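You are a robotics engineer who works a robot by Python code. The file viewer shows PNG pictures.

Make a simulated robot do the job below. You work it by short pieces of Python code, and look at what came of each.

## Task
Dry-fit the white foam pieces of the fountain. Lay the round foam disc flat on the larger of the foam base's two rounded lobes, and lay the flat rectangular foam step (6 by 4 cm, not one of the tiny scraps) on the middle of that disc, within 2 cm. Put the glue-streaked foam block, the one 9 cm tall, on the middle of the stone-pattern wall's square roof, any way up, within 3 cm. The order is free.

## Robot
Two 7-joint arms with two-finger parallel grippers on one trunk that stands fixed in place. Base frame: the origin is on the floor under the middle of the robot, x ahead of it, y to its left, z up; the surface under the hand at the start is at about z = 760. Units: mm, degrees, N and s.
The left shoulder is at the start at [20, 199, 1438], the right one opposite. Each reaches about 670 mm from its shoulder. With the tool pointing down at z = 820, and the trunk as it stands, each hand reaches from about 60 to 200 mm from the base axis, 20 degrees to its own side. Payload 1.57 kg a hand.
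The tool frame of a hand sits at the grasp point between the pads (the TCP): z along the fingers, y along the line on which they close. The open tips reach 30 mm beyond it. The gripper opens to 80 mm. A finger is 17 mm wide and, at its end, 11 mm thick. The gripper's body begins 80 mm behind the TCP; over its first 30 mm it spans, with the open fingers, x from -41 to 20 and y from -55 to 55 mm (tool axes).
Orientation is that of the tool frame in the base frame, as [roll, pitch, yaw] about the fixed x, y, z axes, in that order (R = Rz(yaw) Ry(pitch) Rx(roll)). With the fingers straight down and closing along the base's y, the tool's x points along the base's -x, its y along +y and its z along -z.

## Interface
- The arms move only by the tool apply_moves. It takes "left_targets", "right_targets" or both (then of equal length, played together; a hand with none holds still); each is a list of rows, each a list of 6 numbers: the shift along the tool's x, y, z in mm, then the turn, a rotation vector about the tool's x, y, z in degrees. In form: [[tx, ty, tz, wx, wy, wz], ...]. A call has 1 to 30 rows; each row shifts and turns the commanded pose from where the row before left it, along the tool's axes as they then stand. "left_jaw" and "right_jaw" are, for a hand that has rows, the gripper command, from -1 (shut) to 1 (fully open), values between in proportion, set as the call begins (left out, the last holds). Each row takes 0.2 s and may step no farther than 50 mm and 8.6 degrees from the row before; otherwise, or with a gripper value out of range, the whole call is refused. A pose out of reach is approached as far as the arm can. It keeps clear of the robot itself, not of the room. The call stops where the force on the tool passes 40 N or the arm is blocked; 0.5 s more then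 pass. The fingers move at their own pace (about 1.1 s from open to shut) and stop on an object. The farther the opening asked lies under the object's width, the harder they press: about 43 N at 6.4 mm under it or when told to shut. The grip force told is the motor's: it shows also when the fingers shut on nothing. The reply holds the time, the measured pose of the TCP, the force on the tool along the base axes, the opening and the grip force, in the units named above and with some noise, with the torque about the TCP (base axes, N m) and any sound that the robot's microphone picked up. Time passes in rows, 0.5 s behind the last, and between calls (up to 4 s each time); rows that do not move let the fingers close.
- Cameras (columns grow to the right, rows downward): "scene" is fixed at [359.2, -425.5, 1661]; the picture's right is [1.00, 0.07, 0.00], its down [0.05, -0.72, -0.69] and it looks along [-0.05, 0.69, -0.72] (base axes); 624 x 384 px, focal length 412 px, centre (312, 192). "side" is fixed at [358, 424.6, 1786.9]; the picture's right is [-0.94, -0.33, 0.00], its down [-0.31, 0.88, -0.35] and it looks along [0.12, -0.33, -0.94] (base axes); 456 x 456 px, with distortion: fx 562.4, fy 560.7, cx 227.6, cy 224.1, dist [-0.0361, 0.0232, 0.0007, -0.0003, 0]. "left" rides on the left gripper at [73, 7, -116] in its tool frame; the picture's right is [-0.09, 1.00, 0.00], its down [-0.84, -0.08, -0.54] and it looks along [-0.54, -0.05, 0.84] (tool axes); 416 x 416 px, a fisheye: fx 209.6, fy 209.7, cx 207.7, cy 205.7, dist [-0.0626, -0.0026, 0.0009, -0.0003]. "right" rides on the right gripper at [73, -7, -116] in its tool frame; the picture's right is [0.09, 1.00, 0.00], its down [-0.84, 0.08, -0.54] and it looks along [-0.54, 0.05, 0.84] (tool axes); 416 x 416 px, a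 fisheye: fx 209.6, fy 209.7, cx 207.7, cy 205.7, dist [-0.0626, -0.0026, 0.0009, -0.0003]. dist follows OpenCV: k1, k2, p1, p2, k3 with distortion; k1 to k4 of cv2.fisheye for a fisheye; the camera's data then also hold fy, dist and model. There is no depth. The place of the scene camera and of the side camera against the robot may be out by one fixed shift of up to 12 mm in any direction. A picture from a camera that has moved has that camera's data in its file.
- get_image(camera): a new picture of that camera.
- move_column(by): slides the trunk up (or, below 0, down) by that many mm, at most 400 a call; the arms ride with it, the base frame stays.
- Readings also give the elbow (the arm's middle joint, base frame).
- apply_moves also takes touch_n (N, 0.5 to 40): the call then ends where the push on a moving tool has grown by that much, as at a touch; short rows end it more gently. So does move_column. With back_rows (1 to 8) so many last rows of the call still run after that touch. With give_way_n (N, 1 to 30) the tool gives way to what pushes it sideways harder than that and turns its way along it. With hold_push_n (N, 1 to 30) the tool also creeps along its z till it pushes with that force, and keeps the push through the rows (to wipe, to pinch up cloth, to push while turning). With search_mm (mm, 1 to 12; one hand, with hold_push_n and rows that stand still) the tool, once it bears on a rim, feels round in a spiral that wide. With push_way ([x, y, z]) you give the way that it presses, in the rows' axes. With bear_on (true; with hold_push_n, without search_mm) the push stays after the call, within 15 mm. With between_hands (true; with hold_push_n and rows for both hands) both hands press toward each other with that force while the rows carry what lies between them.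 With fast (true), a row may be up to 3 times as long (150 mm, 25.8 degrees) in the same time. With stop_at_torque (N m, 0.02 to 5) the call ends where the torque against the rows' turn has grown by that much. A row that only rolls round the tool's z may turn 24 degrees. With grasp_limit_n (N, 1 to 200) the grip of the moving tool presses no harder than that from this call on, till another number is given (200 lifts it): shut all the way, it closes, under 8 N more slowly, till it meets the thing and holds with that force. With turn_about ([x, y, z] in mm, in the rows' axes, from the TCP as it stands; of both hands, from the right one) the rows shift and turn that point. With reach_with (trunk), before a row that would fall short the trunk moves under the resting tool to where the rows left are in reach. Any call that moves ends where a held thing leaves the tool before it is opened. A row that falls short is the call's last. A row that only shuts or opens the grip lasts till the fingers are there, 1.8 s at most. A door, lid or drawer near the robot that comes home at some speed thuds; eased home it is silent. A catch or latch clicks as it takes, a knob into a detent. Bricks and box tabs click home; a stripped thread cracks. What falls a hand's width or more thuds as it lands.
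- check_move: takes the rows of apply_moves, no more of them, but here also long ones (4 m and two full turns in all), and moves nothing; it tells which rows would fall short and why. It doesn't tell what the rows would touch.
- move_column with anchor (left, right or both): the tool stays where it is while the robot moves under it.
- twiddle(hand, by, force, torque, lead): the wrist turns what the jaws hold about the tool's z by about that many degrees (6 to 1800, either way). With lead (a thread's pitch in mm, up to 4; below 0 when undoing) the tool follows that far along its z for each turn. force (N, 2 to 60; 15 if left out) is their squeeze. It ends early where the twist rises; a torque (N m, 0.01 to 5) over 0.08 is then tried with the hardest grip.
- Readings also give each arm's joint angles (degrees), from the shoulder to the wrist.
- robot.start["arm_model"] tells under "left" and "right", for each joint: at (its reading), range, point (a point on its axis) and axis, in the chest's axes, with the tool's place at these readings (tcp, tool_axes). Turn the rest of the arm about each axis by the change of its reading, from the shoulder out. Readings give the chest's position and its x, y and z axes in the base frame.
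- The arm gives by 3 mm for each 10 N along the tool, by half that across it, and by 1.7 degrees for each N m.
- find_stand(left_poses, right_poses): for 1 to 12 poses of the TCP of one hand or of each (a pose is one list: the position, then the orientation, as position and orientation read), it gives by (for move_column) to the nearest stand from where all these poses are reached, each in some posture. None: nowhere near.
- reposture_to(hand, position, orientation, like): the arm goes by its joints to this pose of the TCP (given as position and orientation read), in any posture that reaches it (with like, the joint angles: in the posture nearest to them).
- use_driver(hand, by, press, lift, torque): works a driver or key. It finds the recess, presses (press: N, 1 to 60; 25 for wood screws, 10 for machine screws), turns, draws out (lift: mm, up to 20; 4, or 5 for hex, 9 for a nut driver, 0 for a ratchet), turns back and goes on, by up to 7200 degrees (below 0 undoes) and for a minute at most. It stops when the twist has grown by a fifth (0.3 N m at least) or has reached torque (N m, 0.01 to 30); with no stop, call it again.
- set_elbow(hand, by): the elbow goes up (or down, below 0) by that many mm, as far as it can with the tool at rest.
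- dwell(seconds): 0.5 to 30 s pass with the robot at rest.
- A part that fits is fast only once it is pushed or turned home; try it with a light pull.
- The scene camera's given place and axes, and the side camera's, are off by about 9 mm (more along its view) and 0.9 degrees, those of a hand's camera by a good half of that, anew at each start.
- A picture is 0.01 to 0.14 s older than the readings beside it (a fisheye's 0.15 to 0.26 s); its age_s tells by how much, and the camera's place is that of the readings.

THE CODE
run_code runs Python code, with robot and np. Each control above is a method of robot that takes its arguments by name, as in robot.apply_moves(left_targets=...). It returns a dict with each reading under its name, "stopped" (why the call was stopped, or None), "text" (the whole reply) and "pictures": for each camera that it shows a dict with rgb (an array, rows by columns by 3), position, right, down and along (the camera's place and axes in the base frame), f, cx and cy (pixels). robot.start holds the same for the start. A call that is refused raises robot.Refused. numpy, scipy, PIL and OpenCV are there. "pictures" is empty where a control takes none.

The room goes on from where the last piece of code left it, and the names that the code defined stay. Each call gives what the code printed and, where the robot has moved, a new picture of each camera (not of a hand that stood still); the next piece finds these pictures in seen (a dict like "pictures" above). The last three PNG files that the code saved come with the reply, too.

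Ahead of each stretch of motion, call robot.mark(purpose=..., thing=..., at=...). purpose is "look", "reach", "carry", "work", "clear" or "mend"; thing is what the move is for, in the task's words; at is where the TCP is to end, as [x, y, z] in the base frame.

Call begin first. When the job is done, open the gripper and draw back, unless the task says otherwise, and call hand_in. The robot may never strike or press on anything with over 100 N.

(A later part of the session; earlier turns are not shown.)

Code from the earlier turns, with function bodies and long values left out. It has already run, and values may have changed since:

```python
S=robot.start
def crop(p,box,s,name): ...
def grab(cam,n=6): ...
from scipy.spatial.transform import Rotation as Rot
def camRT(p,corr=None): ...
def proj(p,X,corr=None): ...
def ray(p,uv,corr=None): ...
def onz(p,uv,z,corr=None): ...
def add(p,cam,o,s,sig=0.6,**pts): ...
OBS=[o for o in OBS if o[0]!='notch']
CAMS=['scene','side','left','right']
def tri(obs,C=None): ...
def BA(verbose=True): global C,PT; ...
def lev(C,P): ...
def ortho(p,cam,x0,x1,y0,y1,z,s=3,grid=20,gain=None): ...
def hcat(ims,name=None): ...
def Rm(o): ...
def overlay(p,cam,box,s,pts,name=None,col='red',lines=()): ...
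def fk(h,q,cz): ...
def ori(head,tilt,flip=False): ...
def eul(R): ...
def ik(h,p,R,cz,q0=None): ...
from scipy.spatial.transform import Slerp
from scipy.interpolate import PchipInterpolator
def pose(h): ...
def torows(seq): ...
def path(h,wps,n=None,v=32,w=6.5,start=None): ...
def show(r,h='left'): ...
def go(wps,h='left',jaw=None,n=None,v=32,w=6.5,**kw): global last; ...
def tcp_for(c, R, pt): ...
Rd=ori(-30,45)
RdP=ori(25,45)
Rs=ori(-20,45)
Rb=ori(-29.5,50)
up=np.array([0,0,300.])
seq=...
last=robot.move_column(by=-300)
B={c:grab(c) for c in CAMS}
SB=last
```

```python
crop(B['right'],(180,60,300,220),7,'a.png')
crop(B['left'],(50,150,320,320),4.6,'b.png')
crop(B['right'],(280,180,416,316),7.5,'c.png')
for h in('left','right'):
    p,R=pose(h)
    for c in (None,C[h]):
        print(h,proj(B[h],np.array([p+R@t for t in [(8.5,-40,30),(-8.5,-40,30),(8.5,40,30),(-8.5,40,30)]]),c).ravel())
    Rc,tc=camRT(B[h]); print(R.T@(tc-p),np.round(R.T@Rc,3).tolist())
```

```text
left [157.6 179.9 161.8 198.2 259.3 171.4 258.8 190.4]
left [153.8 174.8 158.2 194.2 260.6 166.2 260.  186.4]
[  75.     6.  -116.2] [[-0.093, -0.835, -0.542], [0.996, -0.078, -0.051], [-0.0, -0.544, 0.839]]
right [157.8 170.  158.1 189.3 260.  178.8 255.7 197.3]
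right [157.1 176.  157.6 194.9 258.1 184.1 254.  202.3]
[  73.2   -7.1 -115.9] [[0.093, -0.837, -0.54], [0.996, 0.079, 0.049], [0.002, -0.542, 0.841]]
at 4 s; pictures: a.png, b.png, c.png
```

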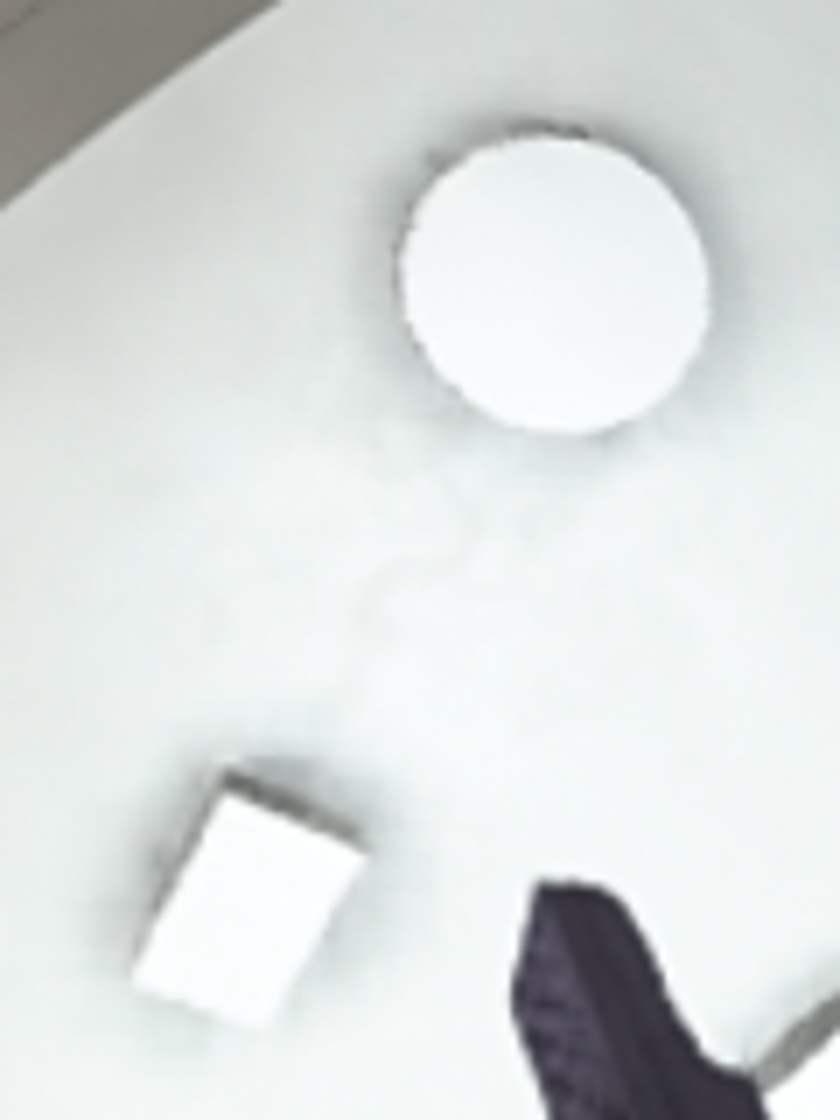

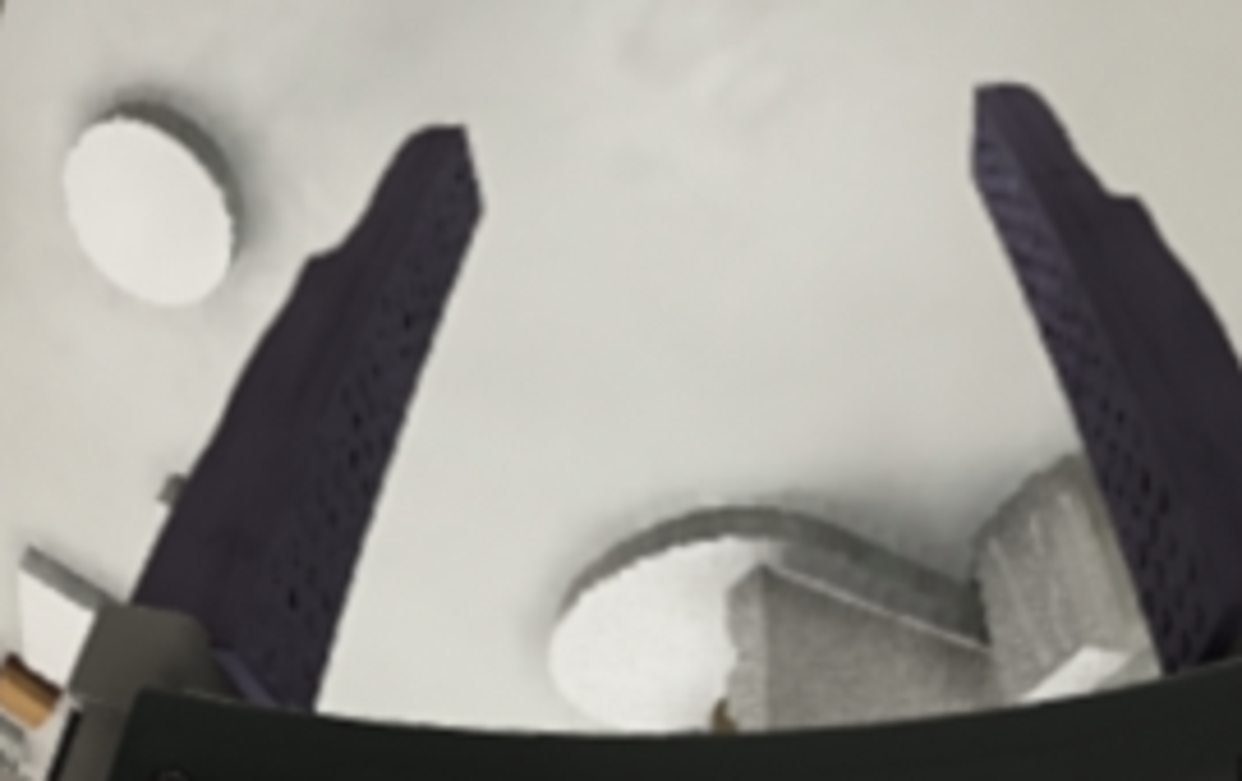

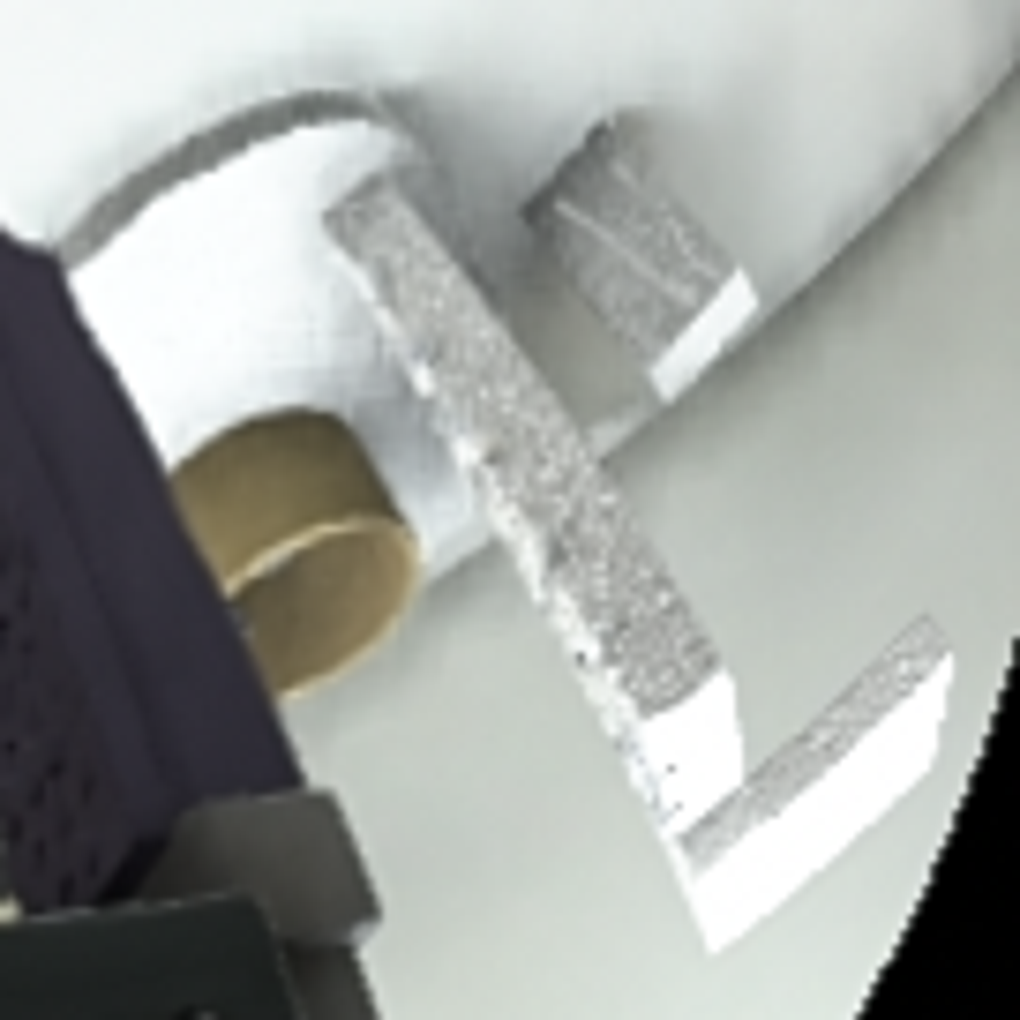

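```python
for i in range(4):
    r=robot.get_image(camera='left'); print(r['pictures']['left']['position'],{k:v for k,v in r.items() if k in('clock','left_position','chest position')})
print(r['text'])
add(B['right'],'right',(180,60),7,S1=(371,856),S2=(265,1035),S3=(131,981),S4=(224,791))
add(B['right'],'right',(180,60),7,sig=1.0,D=(557,286))
add(B['right'],'right',(280,180),7.5,WB1=(385,170),WB2=(320,218),W1=(727,669),W2=(645,720),R1=(954,653),R4=(692,880),R3=(712,956),R2=(937,755),B1=(741,267),B2=(759,305),B3=(667,405),B4=(649,373),BB1=(606,120),BB4=(522,213))
add(B['left'],'left',(50,150),4.6,WB1=(763,563),B1=(1087,644),B2=(1130,655),L1=(19,566),BB1=(1066,457),BB4=(970,535))
add(B['left'],'left',(50,150),4.6,sig=1.5,D=(148,211))
add(B['left'],'left',(0,0),2.5,cap=(812,238),capm=(778,159),pend=(694,22),sc1=(898,230),sc2=(908,296))
add(B['right'],'right',(0,0),2.5,L2=(413,575),tip=(432,704),fer=(171,586),scrap=(494,734))
def tips(C,P):
    p=np.array(SB['left_position']);R=Rm(SB['left_orientation'])
    uv=proj(B['left'],np.array([p+R@t for t in [(8.5,-40,29),(-8.5,-40,29),(8.5,40,29),(-8.5,40,29)]]),C['left'])
    ob=np.array([(151.3,177.2),(155.2,195.4),(262.2,168.7),(261.5,188.0)])
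    return ((uv-ob)/2.0).ravel()
EXTRA=[lev]; BA(); print(tips(C,PT)*2)
```

```text
[ 192.2  232.  1021.8] {}
[ 192.2  232.  1021.8] {}
[ 192.2  232.  1021.8] {}
[ 192.2  232.  1021.8] {}
taken
scene [-4.13, -4.42, -8.23, 0.08, -0.35, -0.56]
side [1.8, -9.57, -8.63, 0.67, 0.08, -0.25]
left [0.5, 1.96, 9.48, -0.61, 0.35, -0.18]
right [1.2, -2.64, -2.2, 0.35, 0.01, 0.35]
B1 [477.3 331.5 849. ] [('sc', 0.1), ('si', 0.4), ('le', 0.3), ('ri', 0.4), ('ri', 0.3), ('le', 0.2)]
B2 [488.5 349.4 849.9] [('sc', 0.7), ('si', 1.6), ('le', 0.7), ('ri', 0.6), ('ri', 0.3), ('le', 0.6)]
B3 [528.9 328.4 849.4] [('le', 0.3), ('ri', 0.3), ('ri', 0.3)]
B4 [515.4 307.7 849.4] [('le', 0.1), ('ri', 0.4), ('ri', 0.3)]
BB1 [484.5 348.9 750.1] [('ri', 0.7), ('le', 0.5)]
BB4 [516.2 308.8 761.4] [('ri', 0.3), ('le', 0.2)]
D [324.   21.6 772. ] [('sc', 0.2), ('si', 0.1), ('ri', 0.2), ('le', 0.2), ('ri', 0.4), ('le', 0.9)]
L1 [ 531.6 -203.6  778.8] [('si', 0.4), ('ri', 0.6), ('le', 0.4), ('le', 0.3)]
L2 [ 592.7 -127.2  781.7] [('si', 0.0), ('ri', 0.1), ('ri', 0.1)]
R1 [493.5 327.  996.6] [('sc', 0.4), ('si', 0.1), ('le', 0.4), ('ri', 0.3), ('ri', 0.3)]
R2 [552.5 398.3 996.8] [('sc', 0.5), ('si', 0.5), ('ri', 0.6), ('ri', 1.1)]
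R3 [625.9 338.  996.9] [('sc', 0.3), ('si', 0.2), ('le', 0.5), ('ri', 0.6), ('ri', 0.2)]
R4 [566.  266.4 996.3] [('sc', 0.4), ('si', 0.4), ('le', 0.3), ('ri', 0.9), ('ri', 0.6)]
S1 [473.9  -6.1 780.5] [('sc', 0.3), ('si', 0.4), ('ri', 0.6), ('ri', 0.8)]
S2 [528.7 -26.3 780.6] [('sc', 0.6), ('si', 0.3), ('ri', 0.4), ('ri', 0.7)]
S3 [515.7 -62.4 780.3] [('sc', 0.3), ('si', 0.4), ('ri', 0.1), ('ri', 0.3)]
S4 [460.3 -42.6 780.1] [('sc', 0.2), ('si', 0.2), ('ri', 0.1), ('le', 0.6), ('ri', 0.5)]
W1 [496.6 220.3 978.6] [('sc', 0.5), ('si', 0.8), ('le', 0.6), ('ri', 0.7), ('ri', 0.6)]
W2 [513.5 206.1 976.9] [('sc', 0.2), ('le', 0.6), ('ri', 0.2), ('ri', 0.4)]
WB1 [496.3 222.4 781. ] [('sc', 0.5), ('si', 0.7), ('le', 0.5), ('ri', 2.0), ('ri', 0.2), ('le', 0.6)]
WB2 [514.5 207.7 779.2] [('sc', 0.4), ('ri', 0.5), ('ri', 0.7)]
cap [205.1 382.4 770.3] [('sc', 0.2), ('ri', 0.1), ('le', 0.5), ('si', 1.0), ('le', 0.5)]
capm [162.2 362.6 772.9] [('ri', 0.1), ('le', 0.5), ('si', 0.4), ('le', 0.6)]
fer [ 654.  -405.9  772.1] [('si', 0.3), ('ri', 0.1), ('ri', 0.3)]
led [782.6 151.9 874.2] [('sc', 0.3), ('si', 0.1), ('ri', 0.2), ('le', 0.6)]
pend [ 82.9 327.2 771.4] [('ri', 0.3), ('le', 0.3), ('si', 0.5), ('le', 0.5)]
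red [789.6 135.8 855.6] [('sc', 0.4), ('si', 0.5), ('ri', 0.1), ('le', 0.4)]
sc1 [187.5 445.5 774.4] [('ri', 0.3), ('le', 0.1), ('le', 0.2)]
sc2 [226.9 455.  775.2] [('ri', 0.3), ('le', 0.2), ('le', 0.1)]
scrap [836.1 -46.7 775. ] [('sc', 0.5), ('si', 0.5), ('ri', 0.2), ('le', 0.2), ('ri', 0.8)]
stick [833.   83.9 917.6] [('sc', 0.1), ('si', 0.1), ('ri', 0.4), ('le', 0.5)]
tip [ 745.2 -112.   799.6] [('si', 0.6), ('ri', 0.4), ('ri', 0.6)]
[ 1.3 -3.2  1.9 -1.8 -1.4 -3.5 -1.3 -2.4]
at 4 s; pictures: none, as the robot has not moved
```

```python
OBS[:]=[o for o in OBS if o[0]!='BB1']
EXTRA=[lev,tips]; BA(False); print(C['left'],PT['D'],PT['B1'],PT['S1'],PT['BB4'],tips(C,PT)*2)
TILT=43
Rd=ori(-48,TILT); TIP=[8.5,0,30]
def hv(h): return np.array([np.cos(np.radians(h)),np.sin(np.radians(h)),0])
pre=tcp_for(np.array([PT['D'][0],PT['D'][1],800])-35*hv(-48),Rd,TIP); print(pre)
park=np.array([305,-290,945.])
Lr=torows(path('left',[(pre,Rd)],n=13)); Rr_=torows(path('right',[(park,ori(0,0))],n=13))
ck=robot.check_move(left_targets=Lr,right_targets=Rr_)['text']; print(ck)
if 'short' not in ck:
    robot.mark(purpose='reach',thing='round foam disc',at=pre.tolist())
    last=robot.apply_moves(left_targets=Lr,right_targets=Rr_,left_jaw=1); show(last); show(last,'right')
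    Cc={c:grab(c) for c in CAMS}; SC=last
    def circ(c,r,z): a=np.linspace(0,2*np.pi,60); return np.c_[c[0]+r*np.cos(a),c[1]+r*np.sin(a),np.full(60,z)]
    crop(Cc['left'],(120,110,300,250),6,'a.png')
    overlay(Cc['left'],'left',(0,0,416,416),2.6,PT,'b.png',lines=[circ(PT['D'],37.5,PT['D'][2])])
```

```text
[ 0.5 -0.1 11.3 -0.6  0.4 -0.2] [323.4  21.7 769.3] [476.6 331.8 846.2] [473.4  -5.9 777.7] [515.5 309.1 758.6] [ 0.5 -0.8  1.2  0.7 -0.8 -1.1 -0.8  0.1]
[290.5  58.3 827.7]
every row is in reach
stopped None t 7.3 {'position': [290.9, 57.5, 826.6], 'orientation': [179.7, 43.0, 131.8], 'wrist_force': [0.4, 0.1, -0.4], 'moment': [0.03, -0.02, 0.0], 'width': 79.8, 'gripper_force': 0.1, 'joint angles': [28.1, 50.5, -67.6, 131.6, 23.4, -53.6, 30.8], 'elbow': [110.6, 368.9, 995.0]} [-1.0, -0.8, 1136.9]
  > left joints allow a turn about the tool's z of: [270.0, -210.0]
  > right joints allow a turn about the tool's z of: [130.0, -210.0]
stopped None t 7.3 {'position': [304.2, -291.0, 944.8], 'orientation': [179.8, 0.0, -179.9], 'wrist_force': [0.9, 0.0, 0.1], 'moment': [0.01, 0.01, -0.02], 'width': 80.0, 'gripper_force': 0.0, 'joint angles': [81.0, 70.8, -75.4, 112.4, 89.6, -96.7, 41.2], 'elbow': [121.4, -415.5, 1128.2]} [-1.0, -0.8, 1136.9]
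  > left joints allow a turn about the tool's z of: [270.0, -210.0]
  > right joints allow a turn about the tool's z of: [130.0, -210.0]
at 7 s; pictures: scene, right, left, side, a.png, b.png
```

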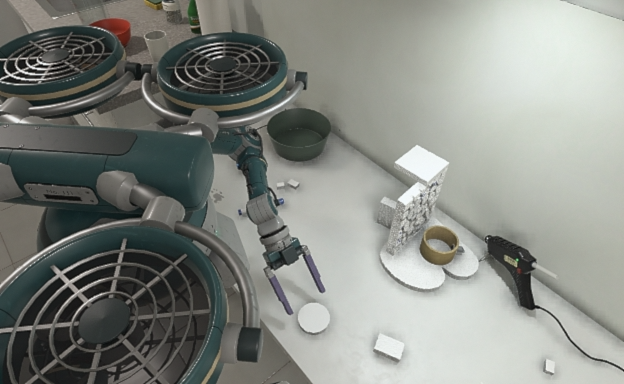

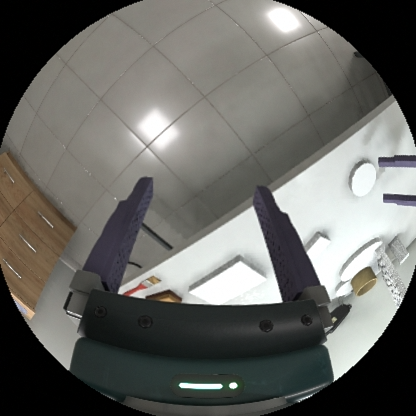

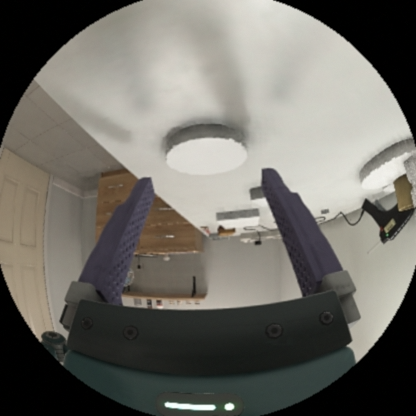

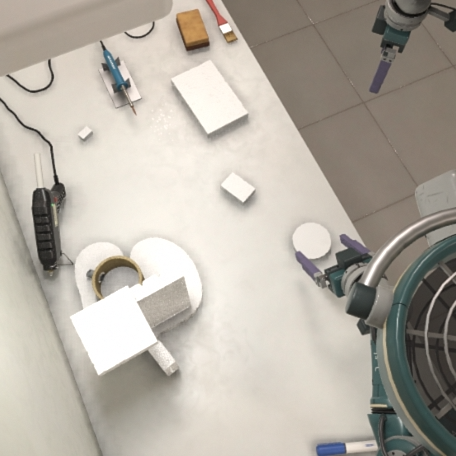

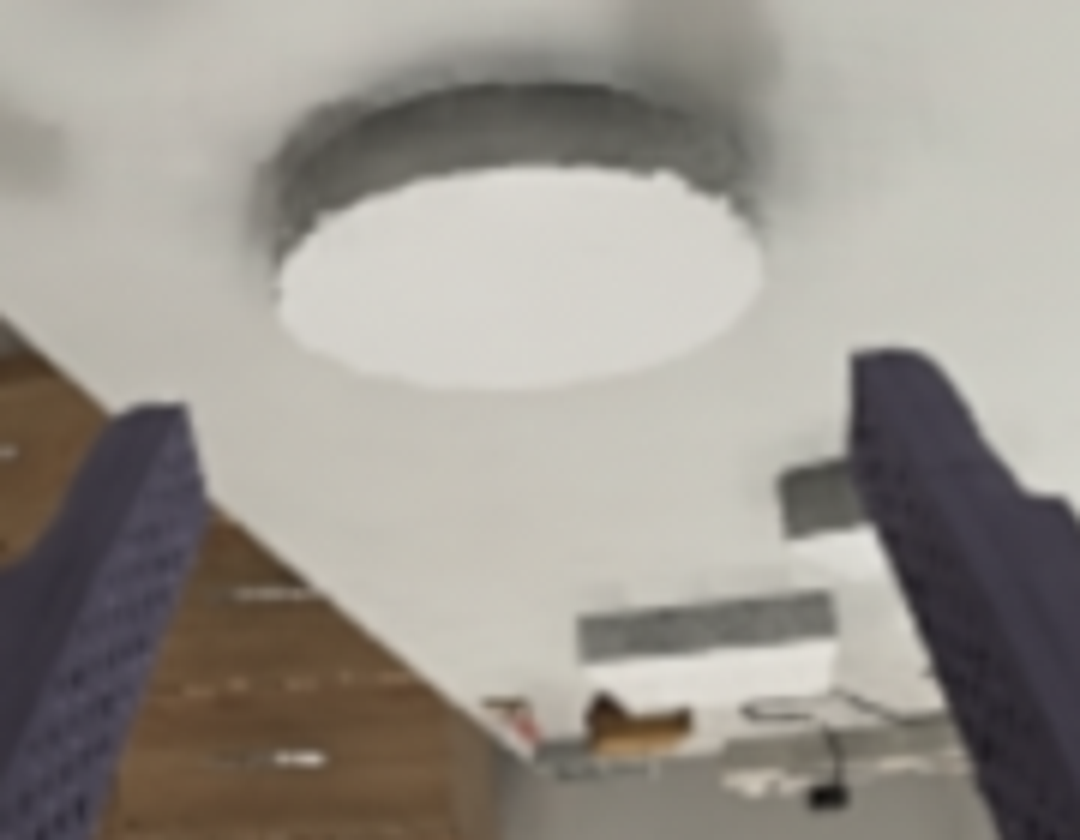

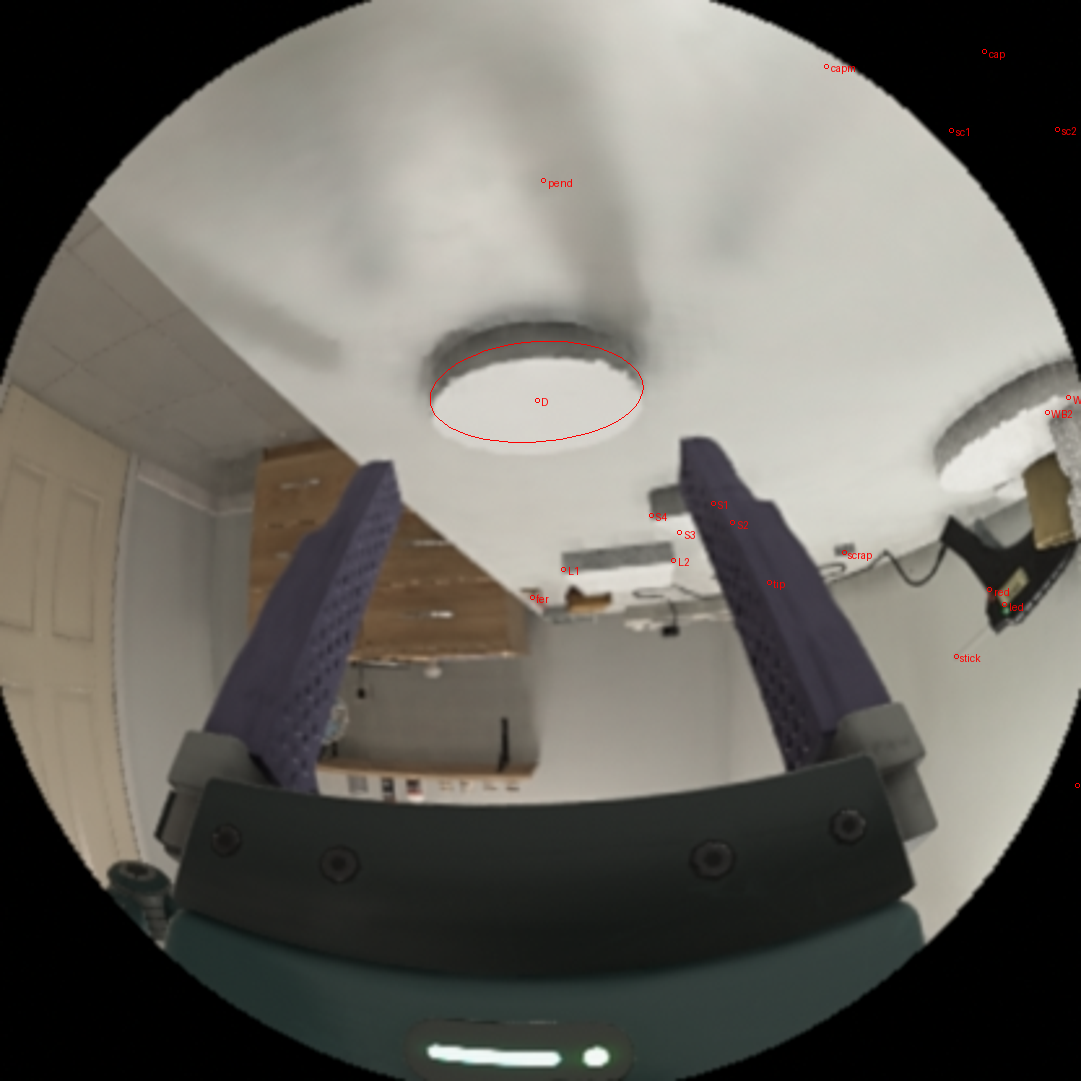

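```python
add(Cc['left'],'left',(120,110),6,S4=(787,539),L1=(583,662),L2=(836,635),SB4=(779,474))
add(Cc['left'],'left',(0,0),2.6,sig=1,led=(1007,611),red=(992,597))
def px(o,s,L): return np.array(L,float)/s+np.array(o)
a=np.linspace(0,2*np.pi,12,endpoint=False)
RIM=[(Cc['left'],'left',px((120,110),6,[(279,300),(296,253),(350,208),(430,177),(520,167),(610,169),(700,193),(750,232),(763,268),(735,322),(660,362),(560,385),(480,388),(390,380),(320,352)])),
 (B['right'],'right',px((180,60),7,[(402,270),(425,196),(480,150),(550,136),(630,152),(690,215),(711,300),(692,375),(640,419),(570,434),(490,414),(430,360)])),
 (B['left'],'left',px((50,150),4.6,[(64,180),(80,135),(120,116),(165,130),(208,172),(233,235),(218,285),(180,306),(130,292),(85,245)]))]
def rim(C,P):
    r=[]
    for p,c,uv in RIM: r+=list(np.linalg.norm(onz(p,uv,P['D'][2],C[c])-P['D'],axis=1))
    r=np.array(r); rim.r=r.mean(); return (r-r.mean())/0.9
EXTRA=[lev,tips,rim]; BA(); print(rim.r,tips(C,PT)*2,rim(C,PT))
def fingers(st,w=40,h='left'):
    p=np.array(st[h+'_position']);R=Rm(st[h+'_orientation']);L=[]
    for s in(-1,1):
        L.append([p+R@t for t in [(8.5,s*w,0),(8.5,s*w,30),(-8.5,s*w,30),(-8.5,s*(w+11),30),(8.5,s*(w+11),30),(8.5,s*w,30),(-8.5,s*w,30),(-8.5,s*w,0)]])
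    return L
L=fingers(SC)+[circ(PT['D'],rim.r,PT['D'][2])]
hcat([overlay(Cc['scene'],'scene',(260,250,340,340),8,{},lines=L),overlay(Cc['side'],'side',(285,210,375,300),8,{},lines=L)],'a.png')
overlay(Cc['left'],'left',(120,110,300,250),6,{},'b.png',lines=L+[circ(PT['D'],rim.r,PT['D'][2]-12)])
overlay(Cc['right'],'right',(340,140,416,220),9,{},'c.png',lines=L)
```

```text
scene [-3.27, -5.1, -6.72, 0.07, -0.56, -0.8]
side [4.73, -8.35, -8.37, 0.66, -0.0, -0.59]
left [0.0, 0.34, 7.8, -0.58, 0.45, -0.53]
right [1.35, -3.45, -2.59, 0.35, 0.21, 0.07]
B1 [473.9 332.3 849.4] [('sc', 0.1), ('si', 0.4), ('le', 0.4), ('ri', 0.4), ('ri', 0.3), ('le', 0.3)]
B2 [485.  350.3 850.3] [('sc', 0.8), ('si', 1.6), ('le', 0.6), ('ri', 0.6), ('ri', 0.3), ('le', 0.7)]
B3 [525.4 329.3 849.8] [('le', 0.3), ('ri', 0.4), ('ri', 0.3)]
B4 [512.1 308.6 849.9] [('le', 0.0), ('ri', 0.4), ('ri', 0.3)]
BB4 [512.9 309.9 761.8] [('ri', 0.2), ('le', 0.2)]
D [322.5  22.3 774.8] [('sc', 0.4), ('si', 0.1), ('ri', 0.4), ('le', 0.4), ('ri', 0.9), ('le', 1.5)]
L1 [ 531.2 -201.7  780.1] [('si', 0.3), ('ri', 0.6), ('le', 0.2), ('le', 0.2), ('le', 0.1)]
L2 [ 592.7 -125.7  780.3] [('si', 0.3), ('ri', 0.2), ('ri', 0.2), ('le', 0.2)]
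R1 [490.2 327.9 996.9] [('sc', 0.4), ('si', 0.2), ('le', 0.3), ('ri', 0.4), ('ri', 0.2)]
R2 [548.7 399.4 997.1] [('sc', 0.5), ('si', 0.5), ('ri', 0.6), ('ri', 1.1)]
R3 [622.3 339.7 997.2] [('sc', 0.3), ('si', 0.2), ('le', 0.6), ('ri', 0.7), ('ri', 0.1)]
R4 [563.  267.7 996.6] [('sc', 0.4), ('si', 0.4), ('le', 0.3), ('ri', 0.9), ('ri', 0.6)]
S1 [472.4  -5.  781. ] [('sc', 0.2), ('si', 0.4), ('ri', 0.6), ('ri', 0.7)]
S2 [527.3 -24.8 781.1] [('sc', 0.6), ('si', 0.3), ('ri', 0.5), ('ri', 0.6)]
S3 [514.5 -61.  780.8] [('sc', 0.2), ('si', 0.3), ('ri', 0.1), ('ri', 0.3)]
S4 [459.3 -41.2 780.5] [('sc', 0.1), ('si', 0.1), ('ri', 0.2), ('le', 0.2), ('ri', 0.8), ('le', 0.6)]
W1 [493.9 221.3 978.8] [('sc', 0.5), ('si', 0.8), ('le', 0.6), ('ri', 0.7), ('ri', 0.5)]
W2 [510.9 207.2 977.2] [('sc', 0.2), ('le', 0.7), ('ri', 0.3), ('ri', 0.5)]
WB1 [493.4 223.3 781.6] [('sc', 0.5), ('si', 0.7), ('le', 0.6), ('ri', 2.0), ('ri', 0.3), ('le', 0.6)]
WB2 [511.9 209.2 779.3] [('sc', 0.5), ('ri', 0.5), ('ri', 0.8)]
cap [201.7 381.4 771.1] [('sc', 0.1), ('ri', 0.1), ('le', 0.7), ('si', 1.0), ('le', 0.5)]
capm [158.9 361.3 773.8] [('ri', 0.1), ('le', 0.6), ('si', 0.4), ('le', 0.6)]
fer [ 654.9 -403.5  772.1] [('si', 0.2), ('ri', 0.1), ('ri', 0.3)]
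led [779.6 154.9 875.1] [('sc', 0.1), ('si', 0.1), ('ri', 0.3), ('le', 0.7), ('le', 1.2)]
pend [ 80.  325.5 772.3] [('ri', 0.3), ('le', 0.5), ('si', 0.5), ('le', 0.6)]
red [786.5 138.8 857.1] [('sc', 0.5), ('si', 0.4), ('ri', 0.1), ('le', 0.4), ('le', 1.2)]
sc1 [183.8 443.7 775.7] [('ri', 0.3), ('le', 0.1), ('le', 0.1)]
sc2 [222.9 453.5 776.4] [('ri', 0.4), ('le', 0.2), ('le', 0.1)]
scrap [834.3 -43.4 775.8] [('sc', 0.5), ('si', 0.5), ('ri', 0.1), ('le', 0.1), ('ri', 0.9)]
stick [830.5  87.1 918.1] [('sc', 0.1), ('si', 0.0), ('ri', 0.4), ('le', 0.5)]
tip [ 744.2 -109.2  799.8] [('si', 0.6), ('ri', 0.4), ('ri', 0.6)]
37.45485304743304 [ 2.2 -1.   2.7  0.2 -1.4 -0.5 -1.5  0.3] [-0.4 -0.6  0.1  0.6 -0.3  0.1  0.1 -0.5 -0.6 -0.1  0.1  0.4 -0.2  0.7 -0.3  0.2  0.4 -0.1 -0.5  1.1 -0.1 -0.4  1.2  0.7 -0.1 -0.2 -0.1 -0.3  0.1
  0.7  0.2 -0.5  0.  -0.5  0.6  0.1 -1.6]
at 7 s; pictures: a.png, b.png, c.png
```

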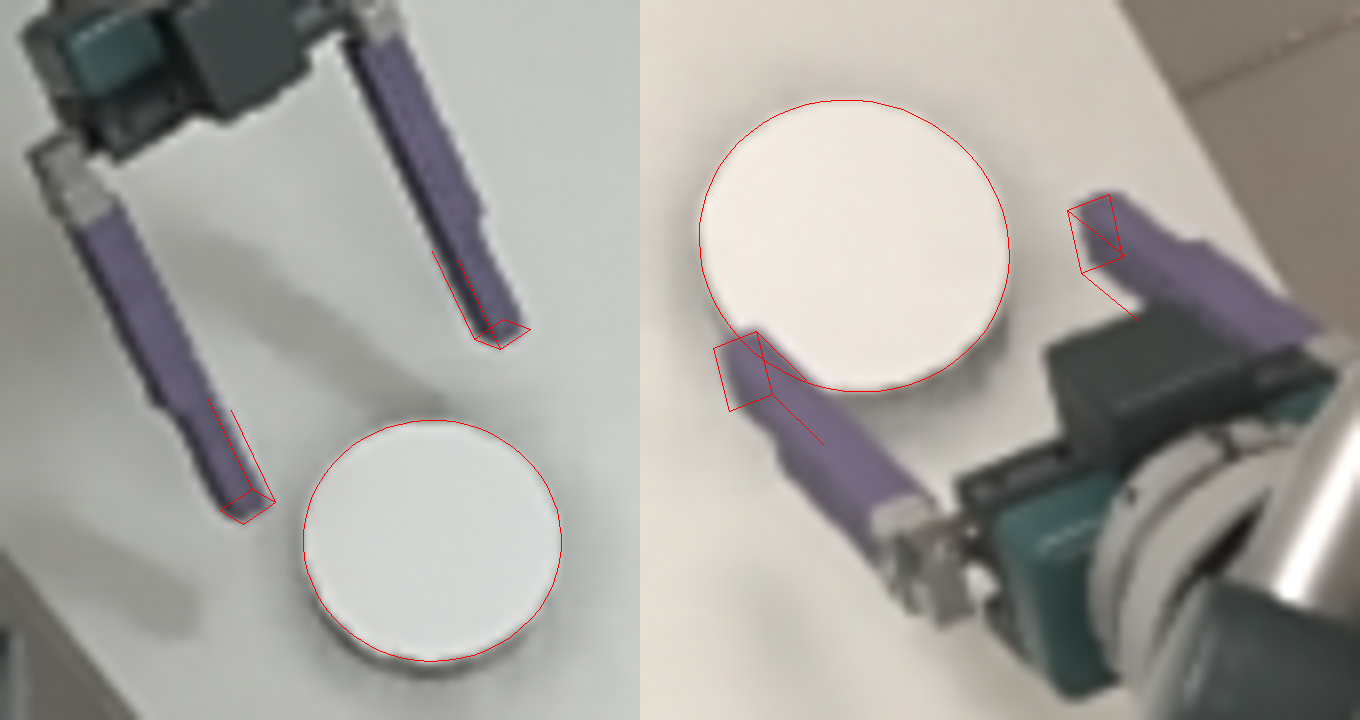

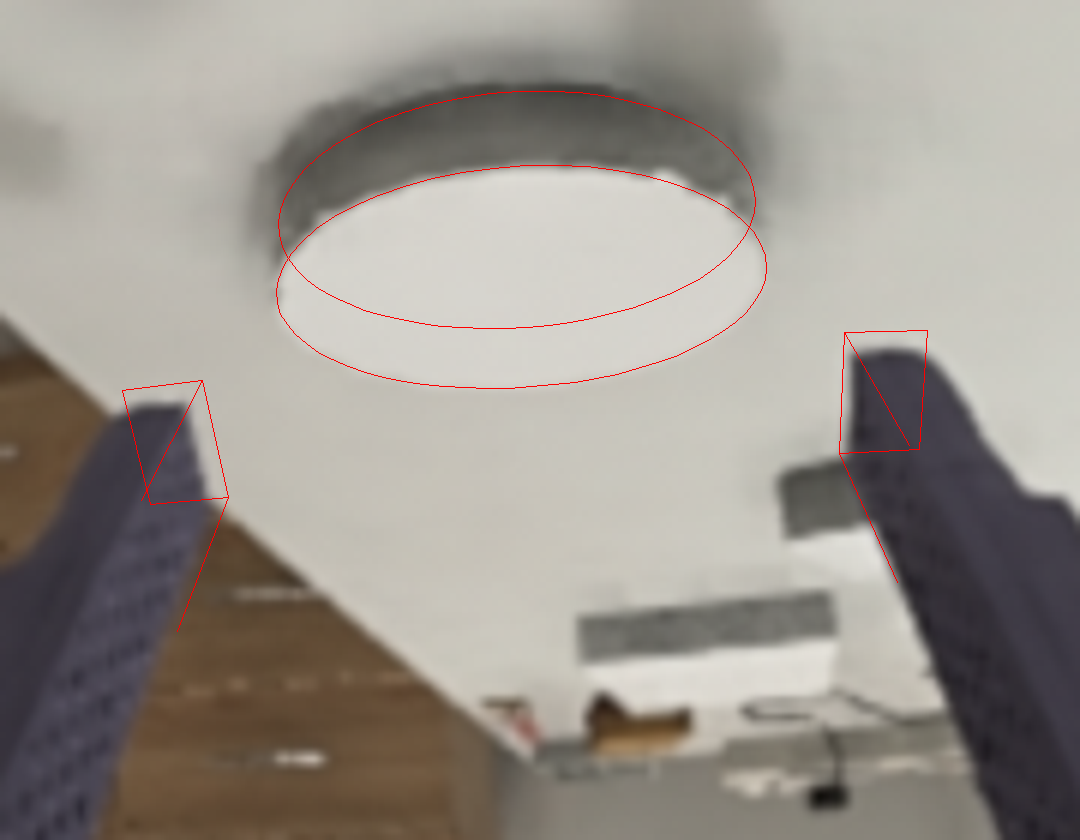

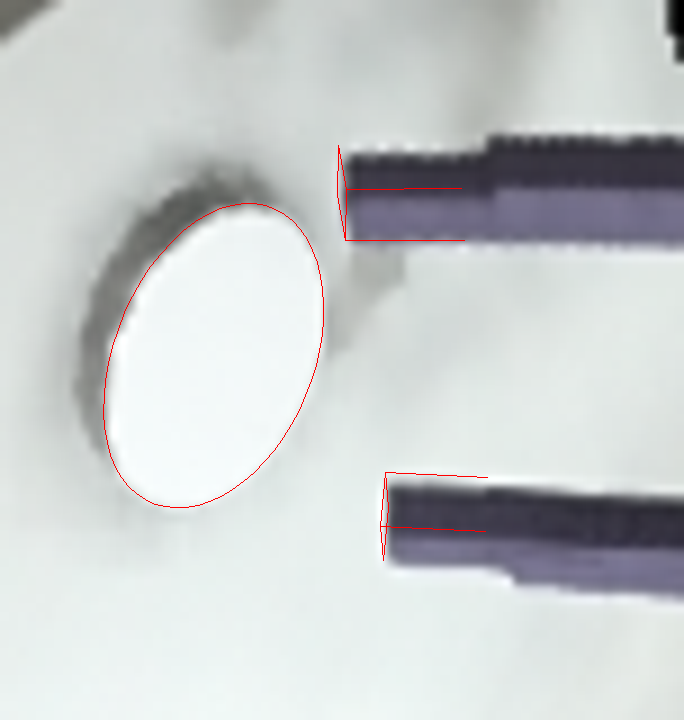

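```python
Dc=np.array([PT['D'][0],PT['D'][1],762.5])+0.5*Rd[:,1]
g=tcp_for(Dc+1.5*hv(-48),Rd,TIP); m=tcp_for(Dc-17*hv(-48)+[0,0,10],Rd,TIP); print(g)
robot.mark(purpose='reach',thing='round foam disc',at=g.tolist())
go([(m,Rd),(g,Rd)],n=6,touch_n=4)
Dd={c:grab(c,4) for c in CAMS}; SD=last
L=fingers(SD)+[circ(PT['D'],rim.r,PT['D'][2])]
hcat([overlay(Dd['scene'],'scene',(270,270,350,350),8,{},lines=L),overlay(Dd['side'],'side',(275,200,365,290),8,{},lines=L)],'a.png')
overlay(Dd['left'],'left',(120,110,300,250),6,{},'b.png',lines=L)
overlay(Dd['right'],'right',(330,140,416,220),9,{},'c.png',lines=L)
```

```text
[314.3  32.1 790.2]
stopped None t 10.0 {'position': [314.0, 32.8, 790.4], 'orientation': [179.7, 43.0, 131.9], 'wrist_force': [0.5, -0.1, -0.2], 'moment': [-0.01, -0.04, 0.04], 'width': 79.8, 'gripper_force': 0.1, 'joint angles': [28.5, 41.1, -69.5, 118.0, 21.5, -49.5, 28.0], 'elbow': [120.8, 337.8, 967.1]} [-1.0, -0.8, 1136.9]
  > left joints allow a turn about the tool's z of: [280.0, -200.0]
at 10 s; pictures: scene, left, side, a.png, b.png, c.png
```

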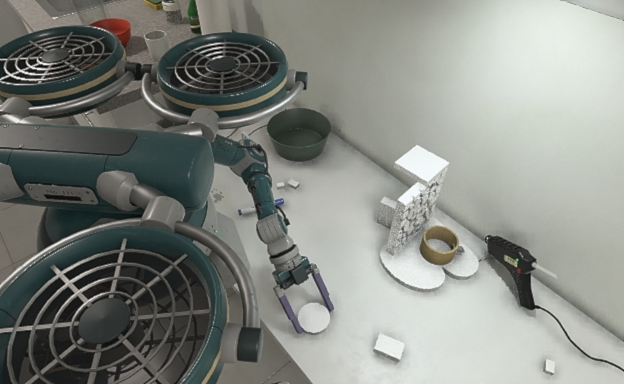

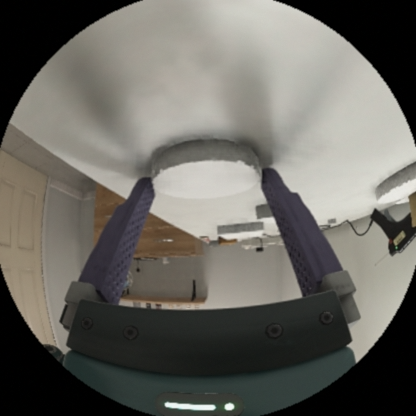

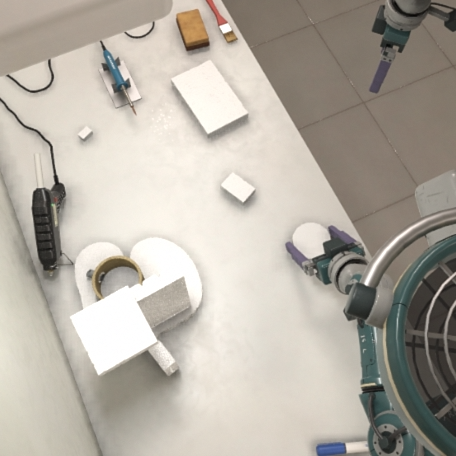

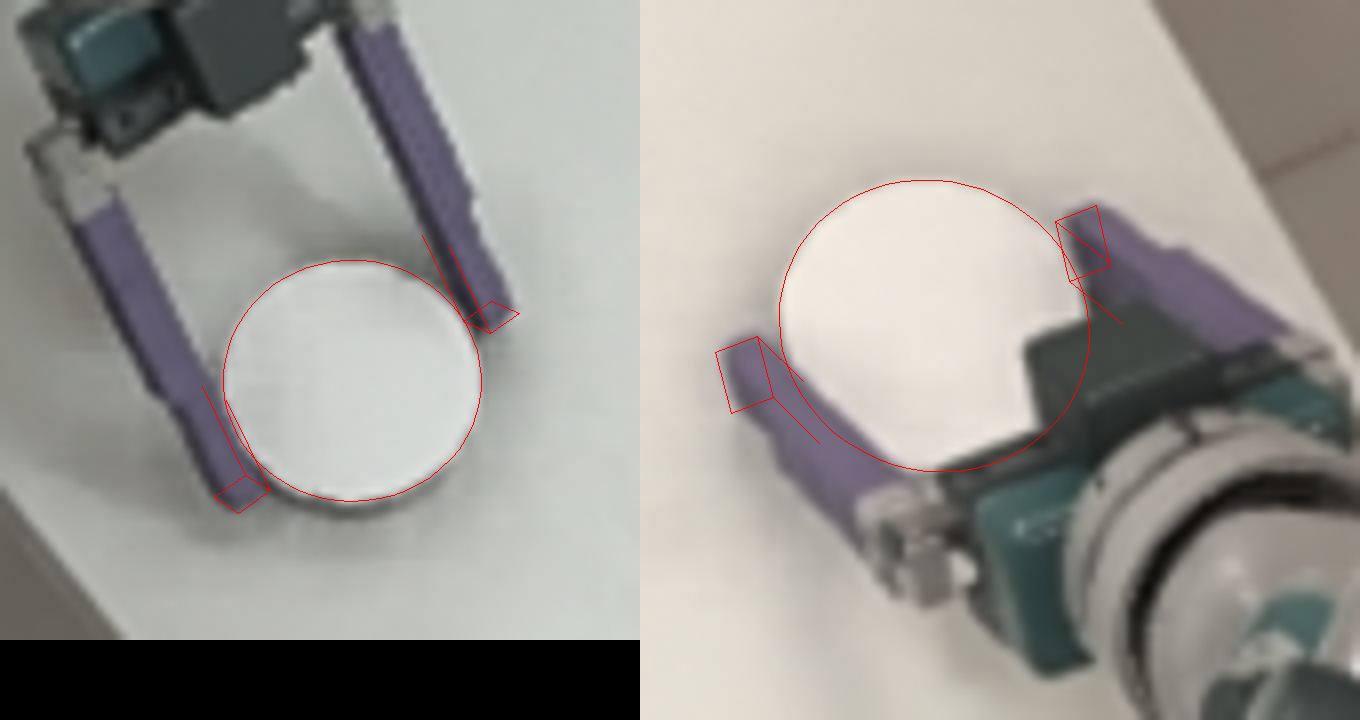

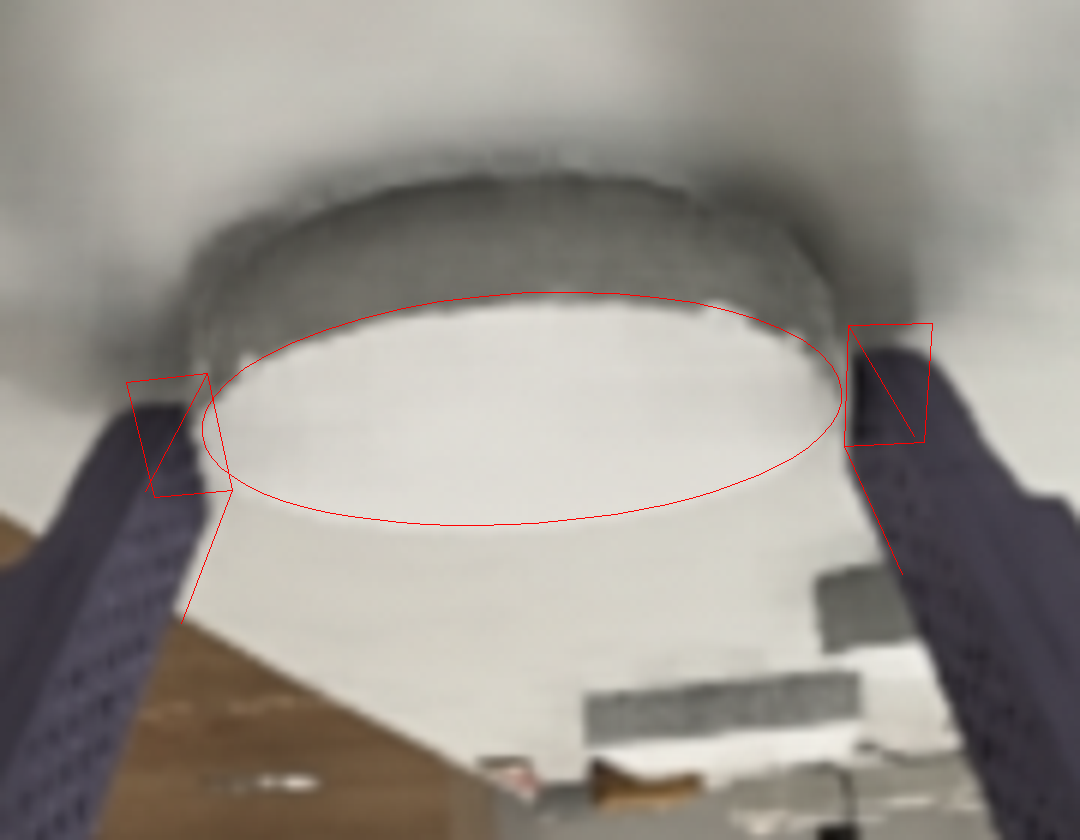

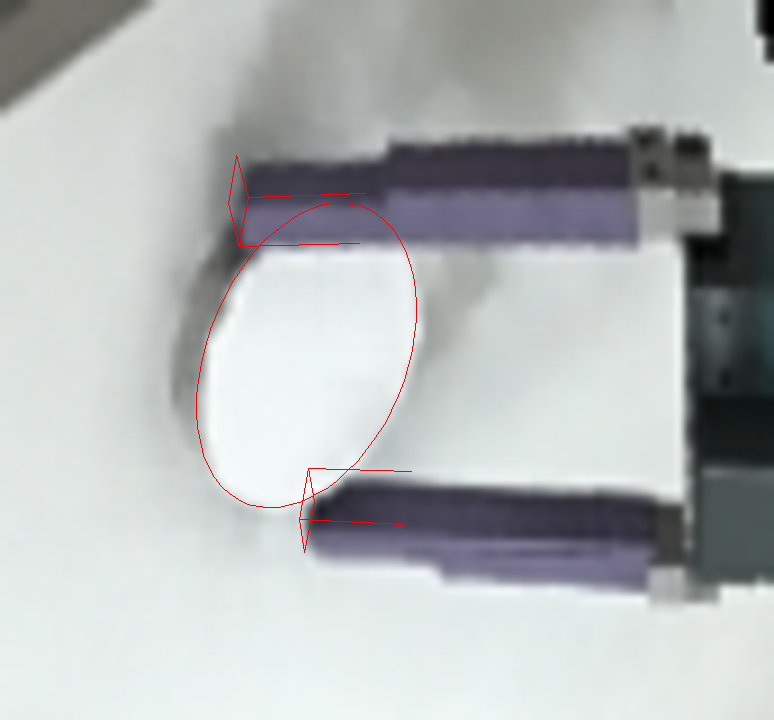

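```python
p,R=pose('left')
go([(p+[0,0,-2.2]+0.5*hv(-48),R)],n=1,touch_n=3)
Z=[[0]*6]
last=robot.apply_moves(left_targets=Z,left_jaw=-1,grasp_limit_n=12); show(last)
SG=last; G=grab('left',4); crop(G,(120,110,300,250),6,'b.png')
ortho(Dd['scene'],'scene',440,760,70,380,780,3.2).save('a.png')
```

```text
stopped None t 10.5 {'position': [313.7, 32.0, 789.0], 'orientation': [179.7, 42.9, 131.9], 'wrist_force': [-0.1, -0.5, -0.1], 'moment': [-0.02, 0.03, -0.01], 'width': 79.8, 'gripper_force': 0.0, 'joint angles': [28.3, 40.9, -69.6, 117.5, 21.3, -49.1, 28.0], 'elbow': [121.6, 337.7, 966.4]} [-1.0, -0.8, 1136.9]
  > left joints allow a turn about the tool's z of: [280.0, -200.0]
stopped None t 11.7 {'position': [313.7, 32.3, 788.8], 'orientation': [-180.0, 43.2, 132.2], 'wrist_force': [0.4, -0.1, 0.1], 'mean force': [0.19, 0.12, 0.03], 'moment': [-0.01, 0.02, 0.05], 'width': 72.4, 'gripper_force': 11.1, 'joint angles': [28.0, 41.2, -69.5, 117.4, 21.4, -48.2, 28.0], 'elbow': [120.5, 339.1, 968.2]} [-1.0, -0.8, 1136.9]
  > left joints allow a turn about the tool's z of: [280.0, -200.0]
at 12 s; pictures: scene, left, side, b.png, a.png
```

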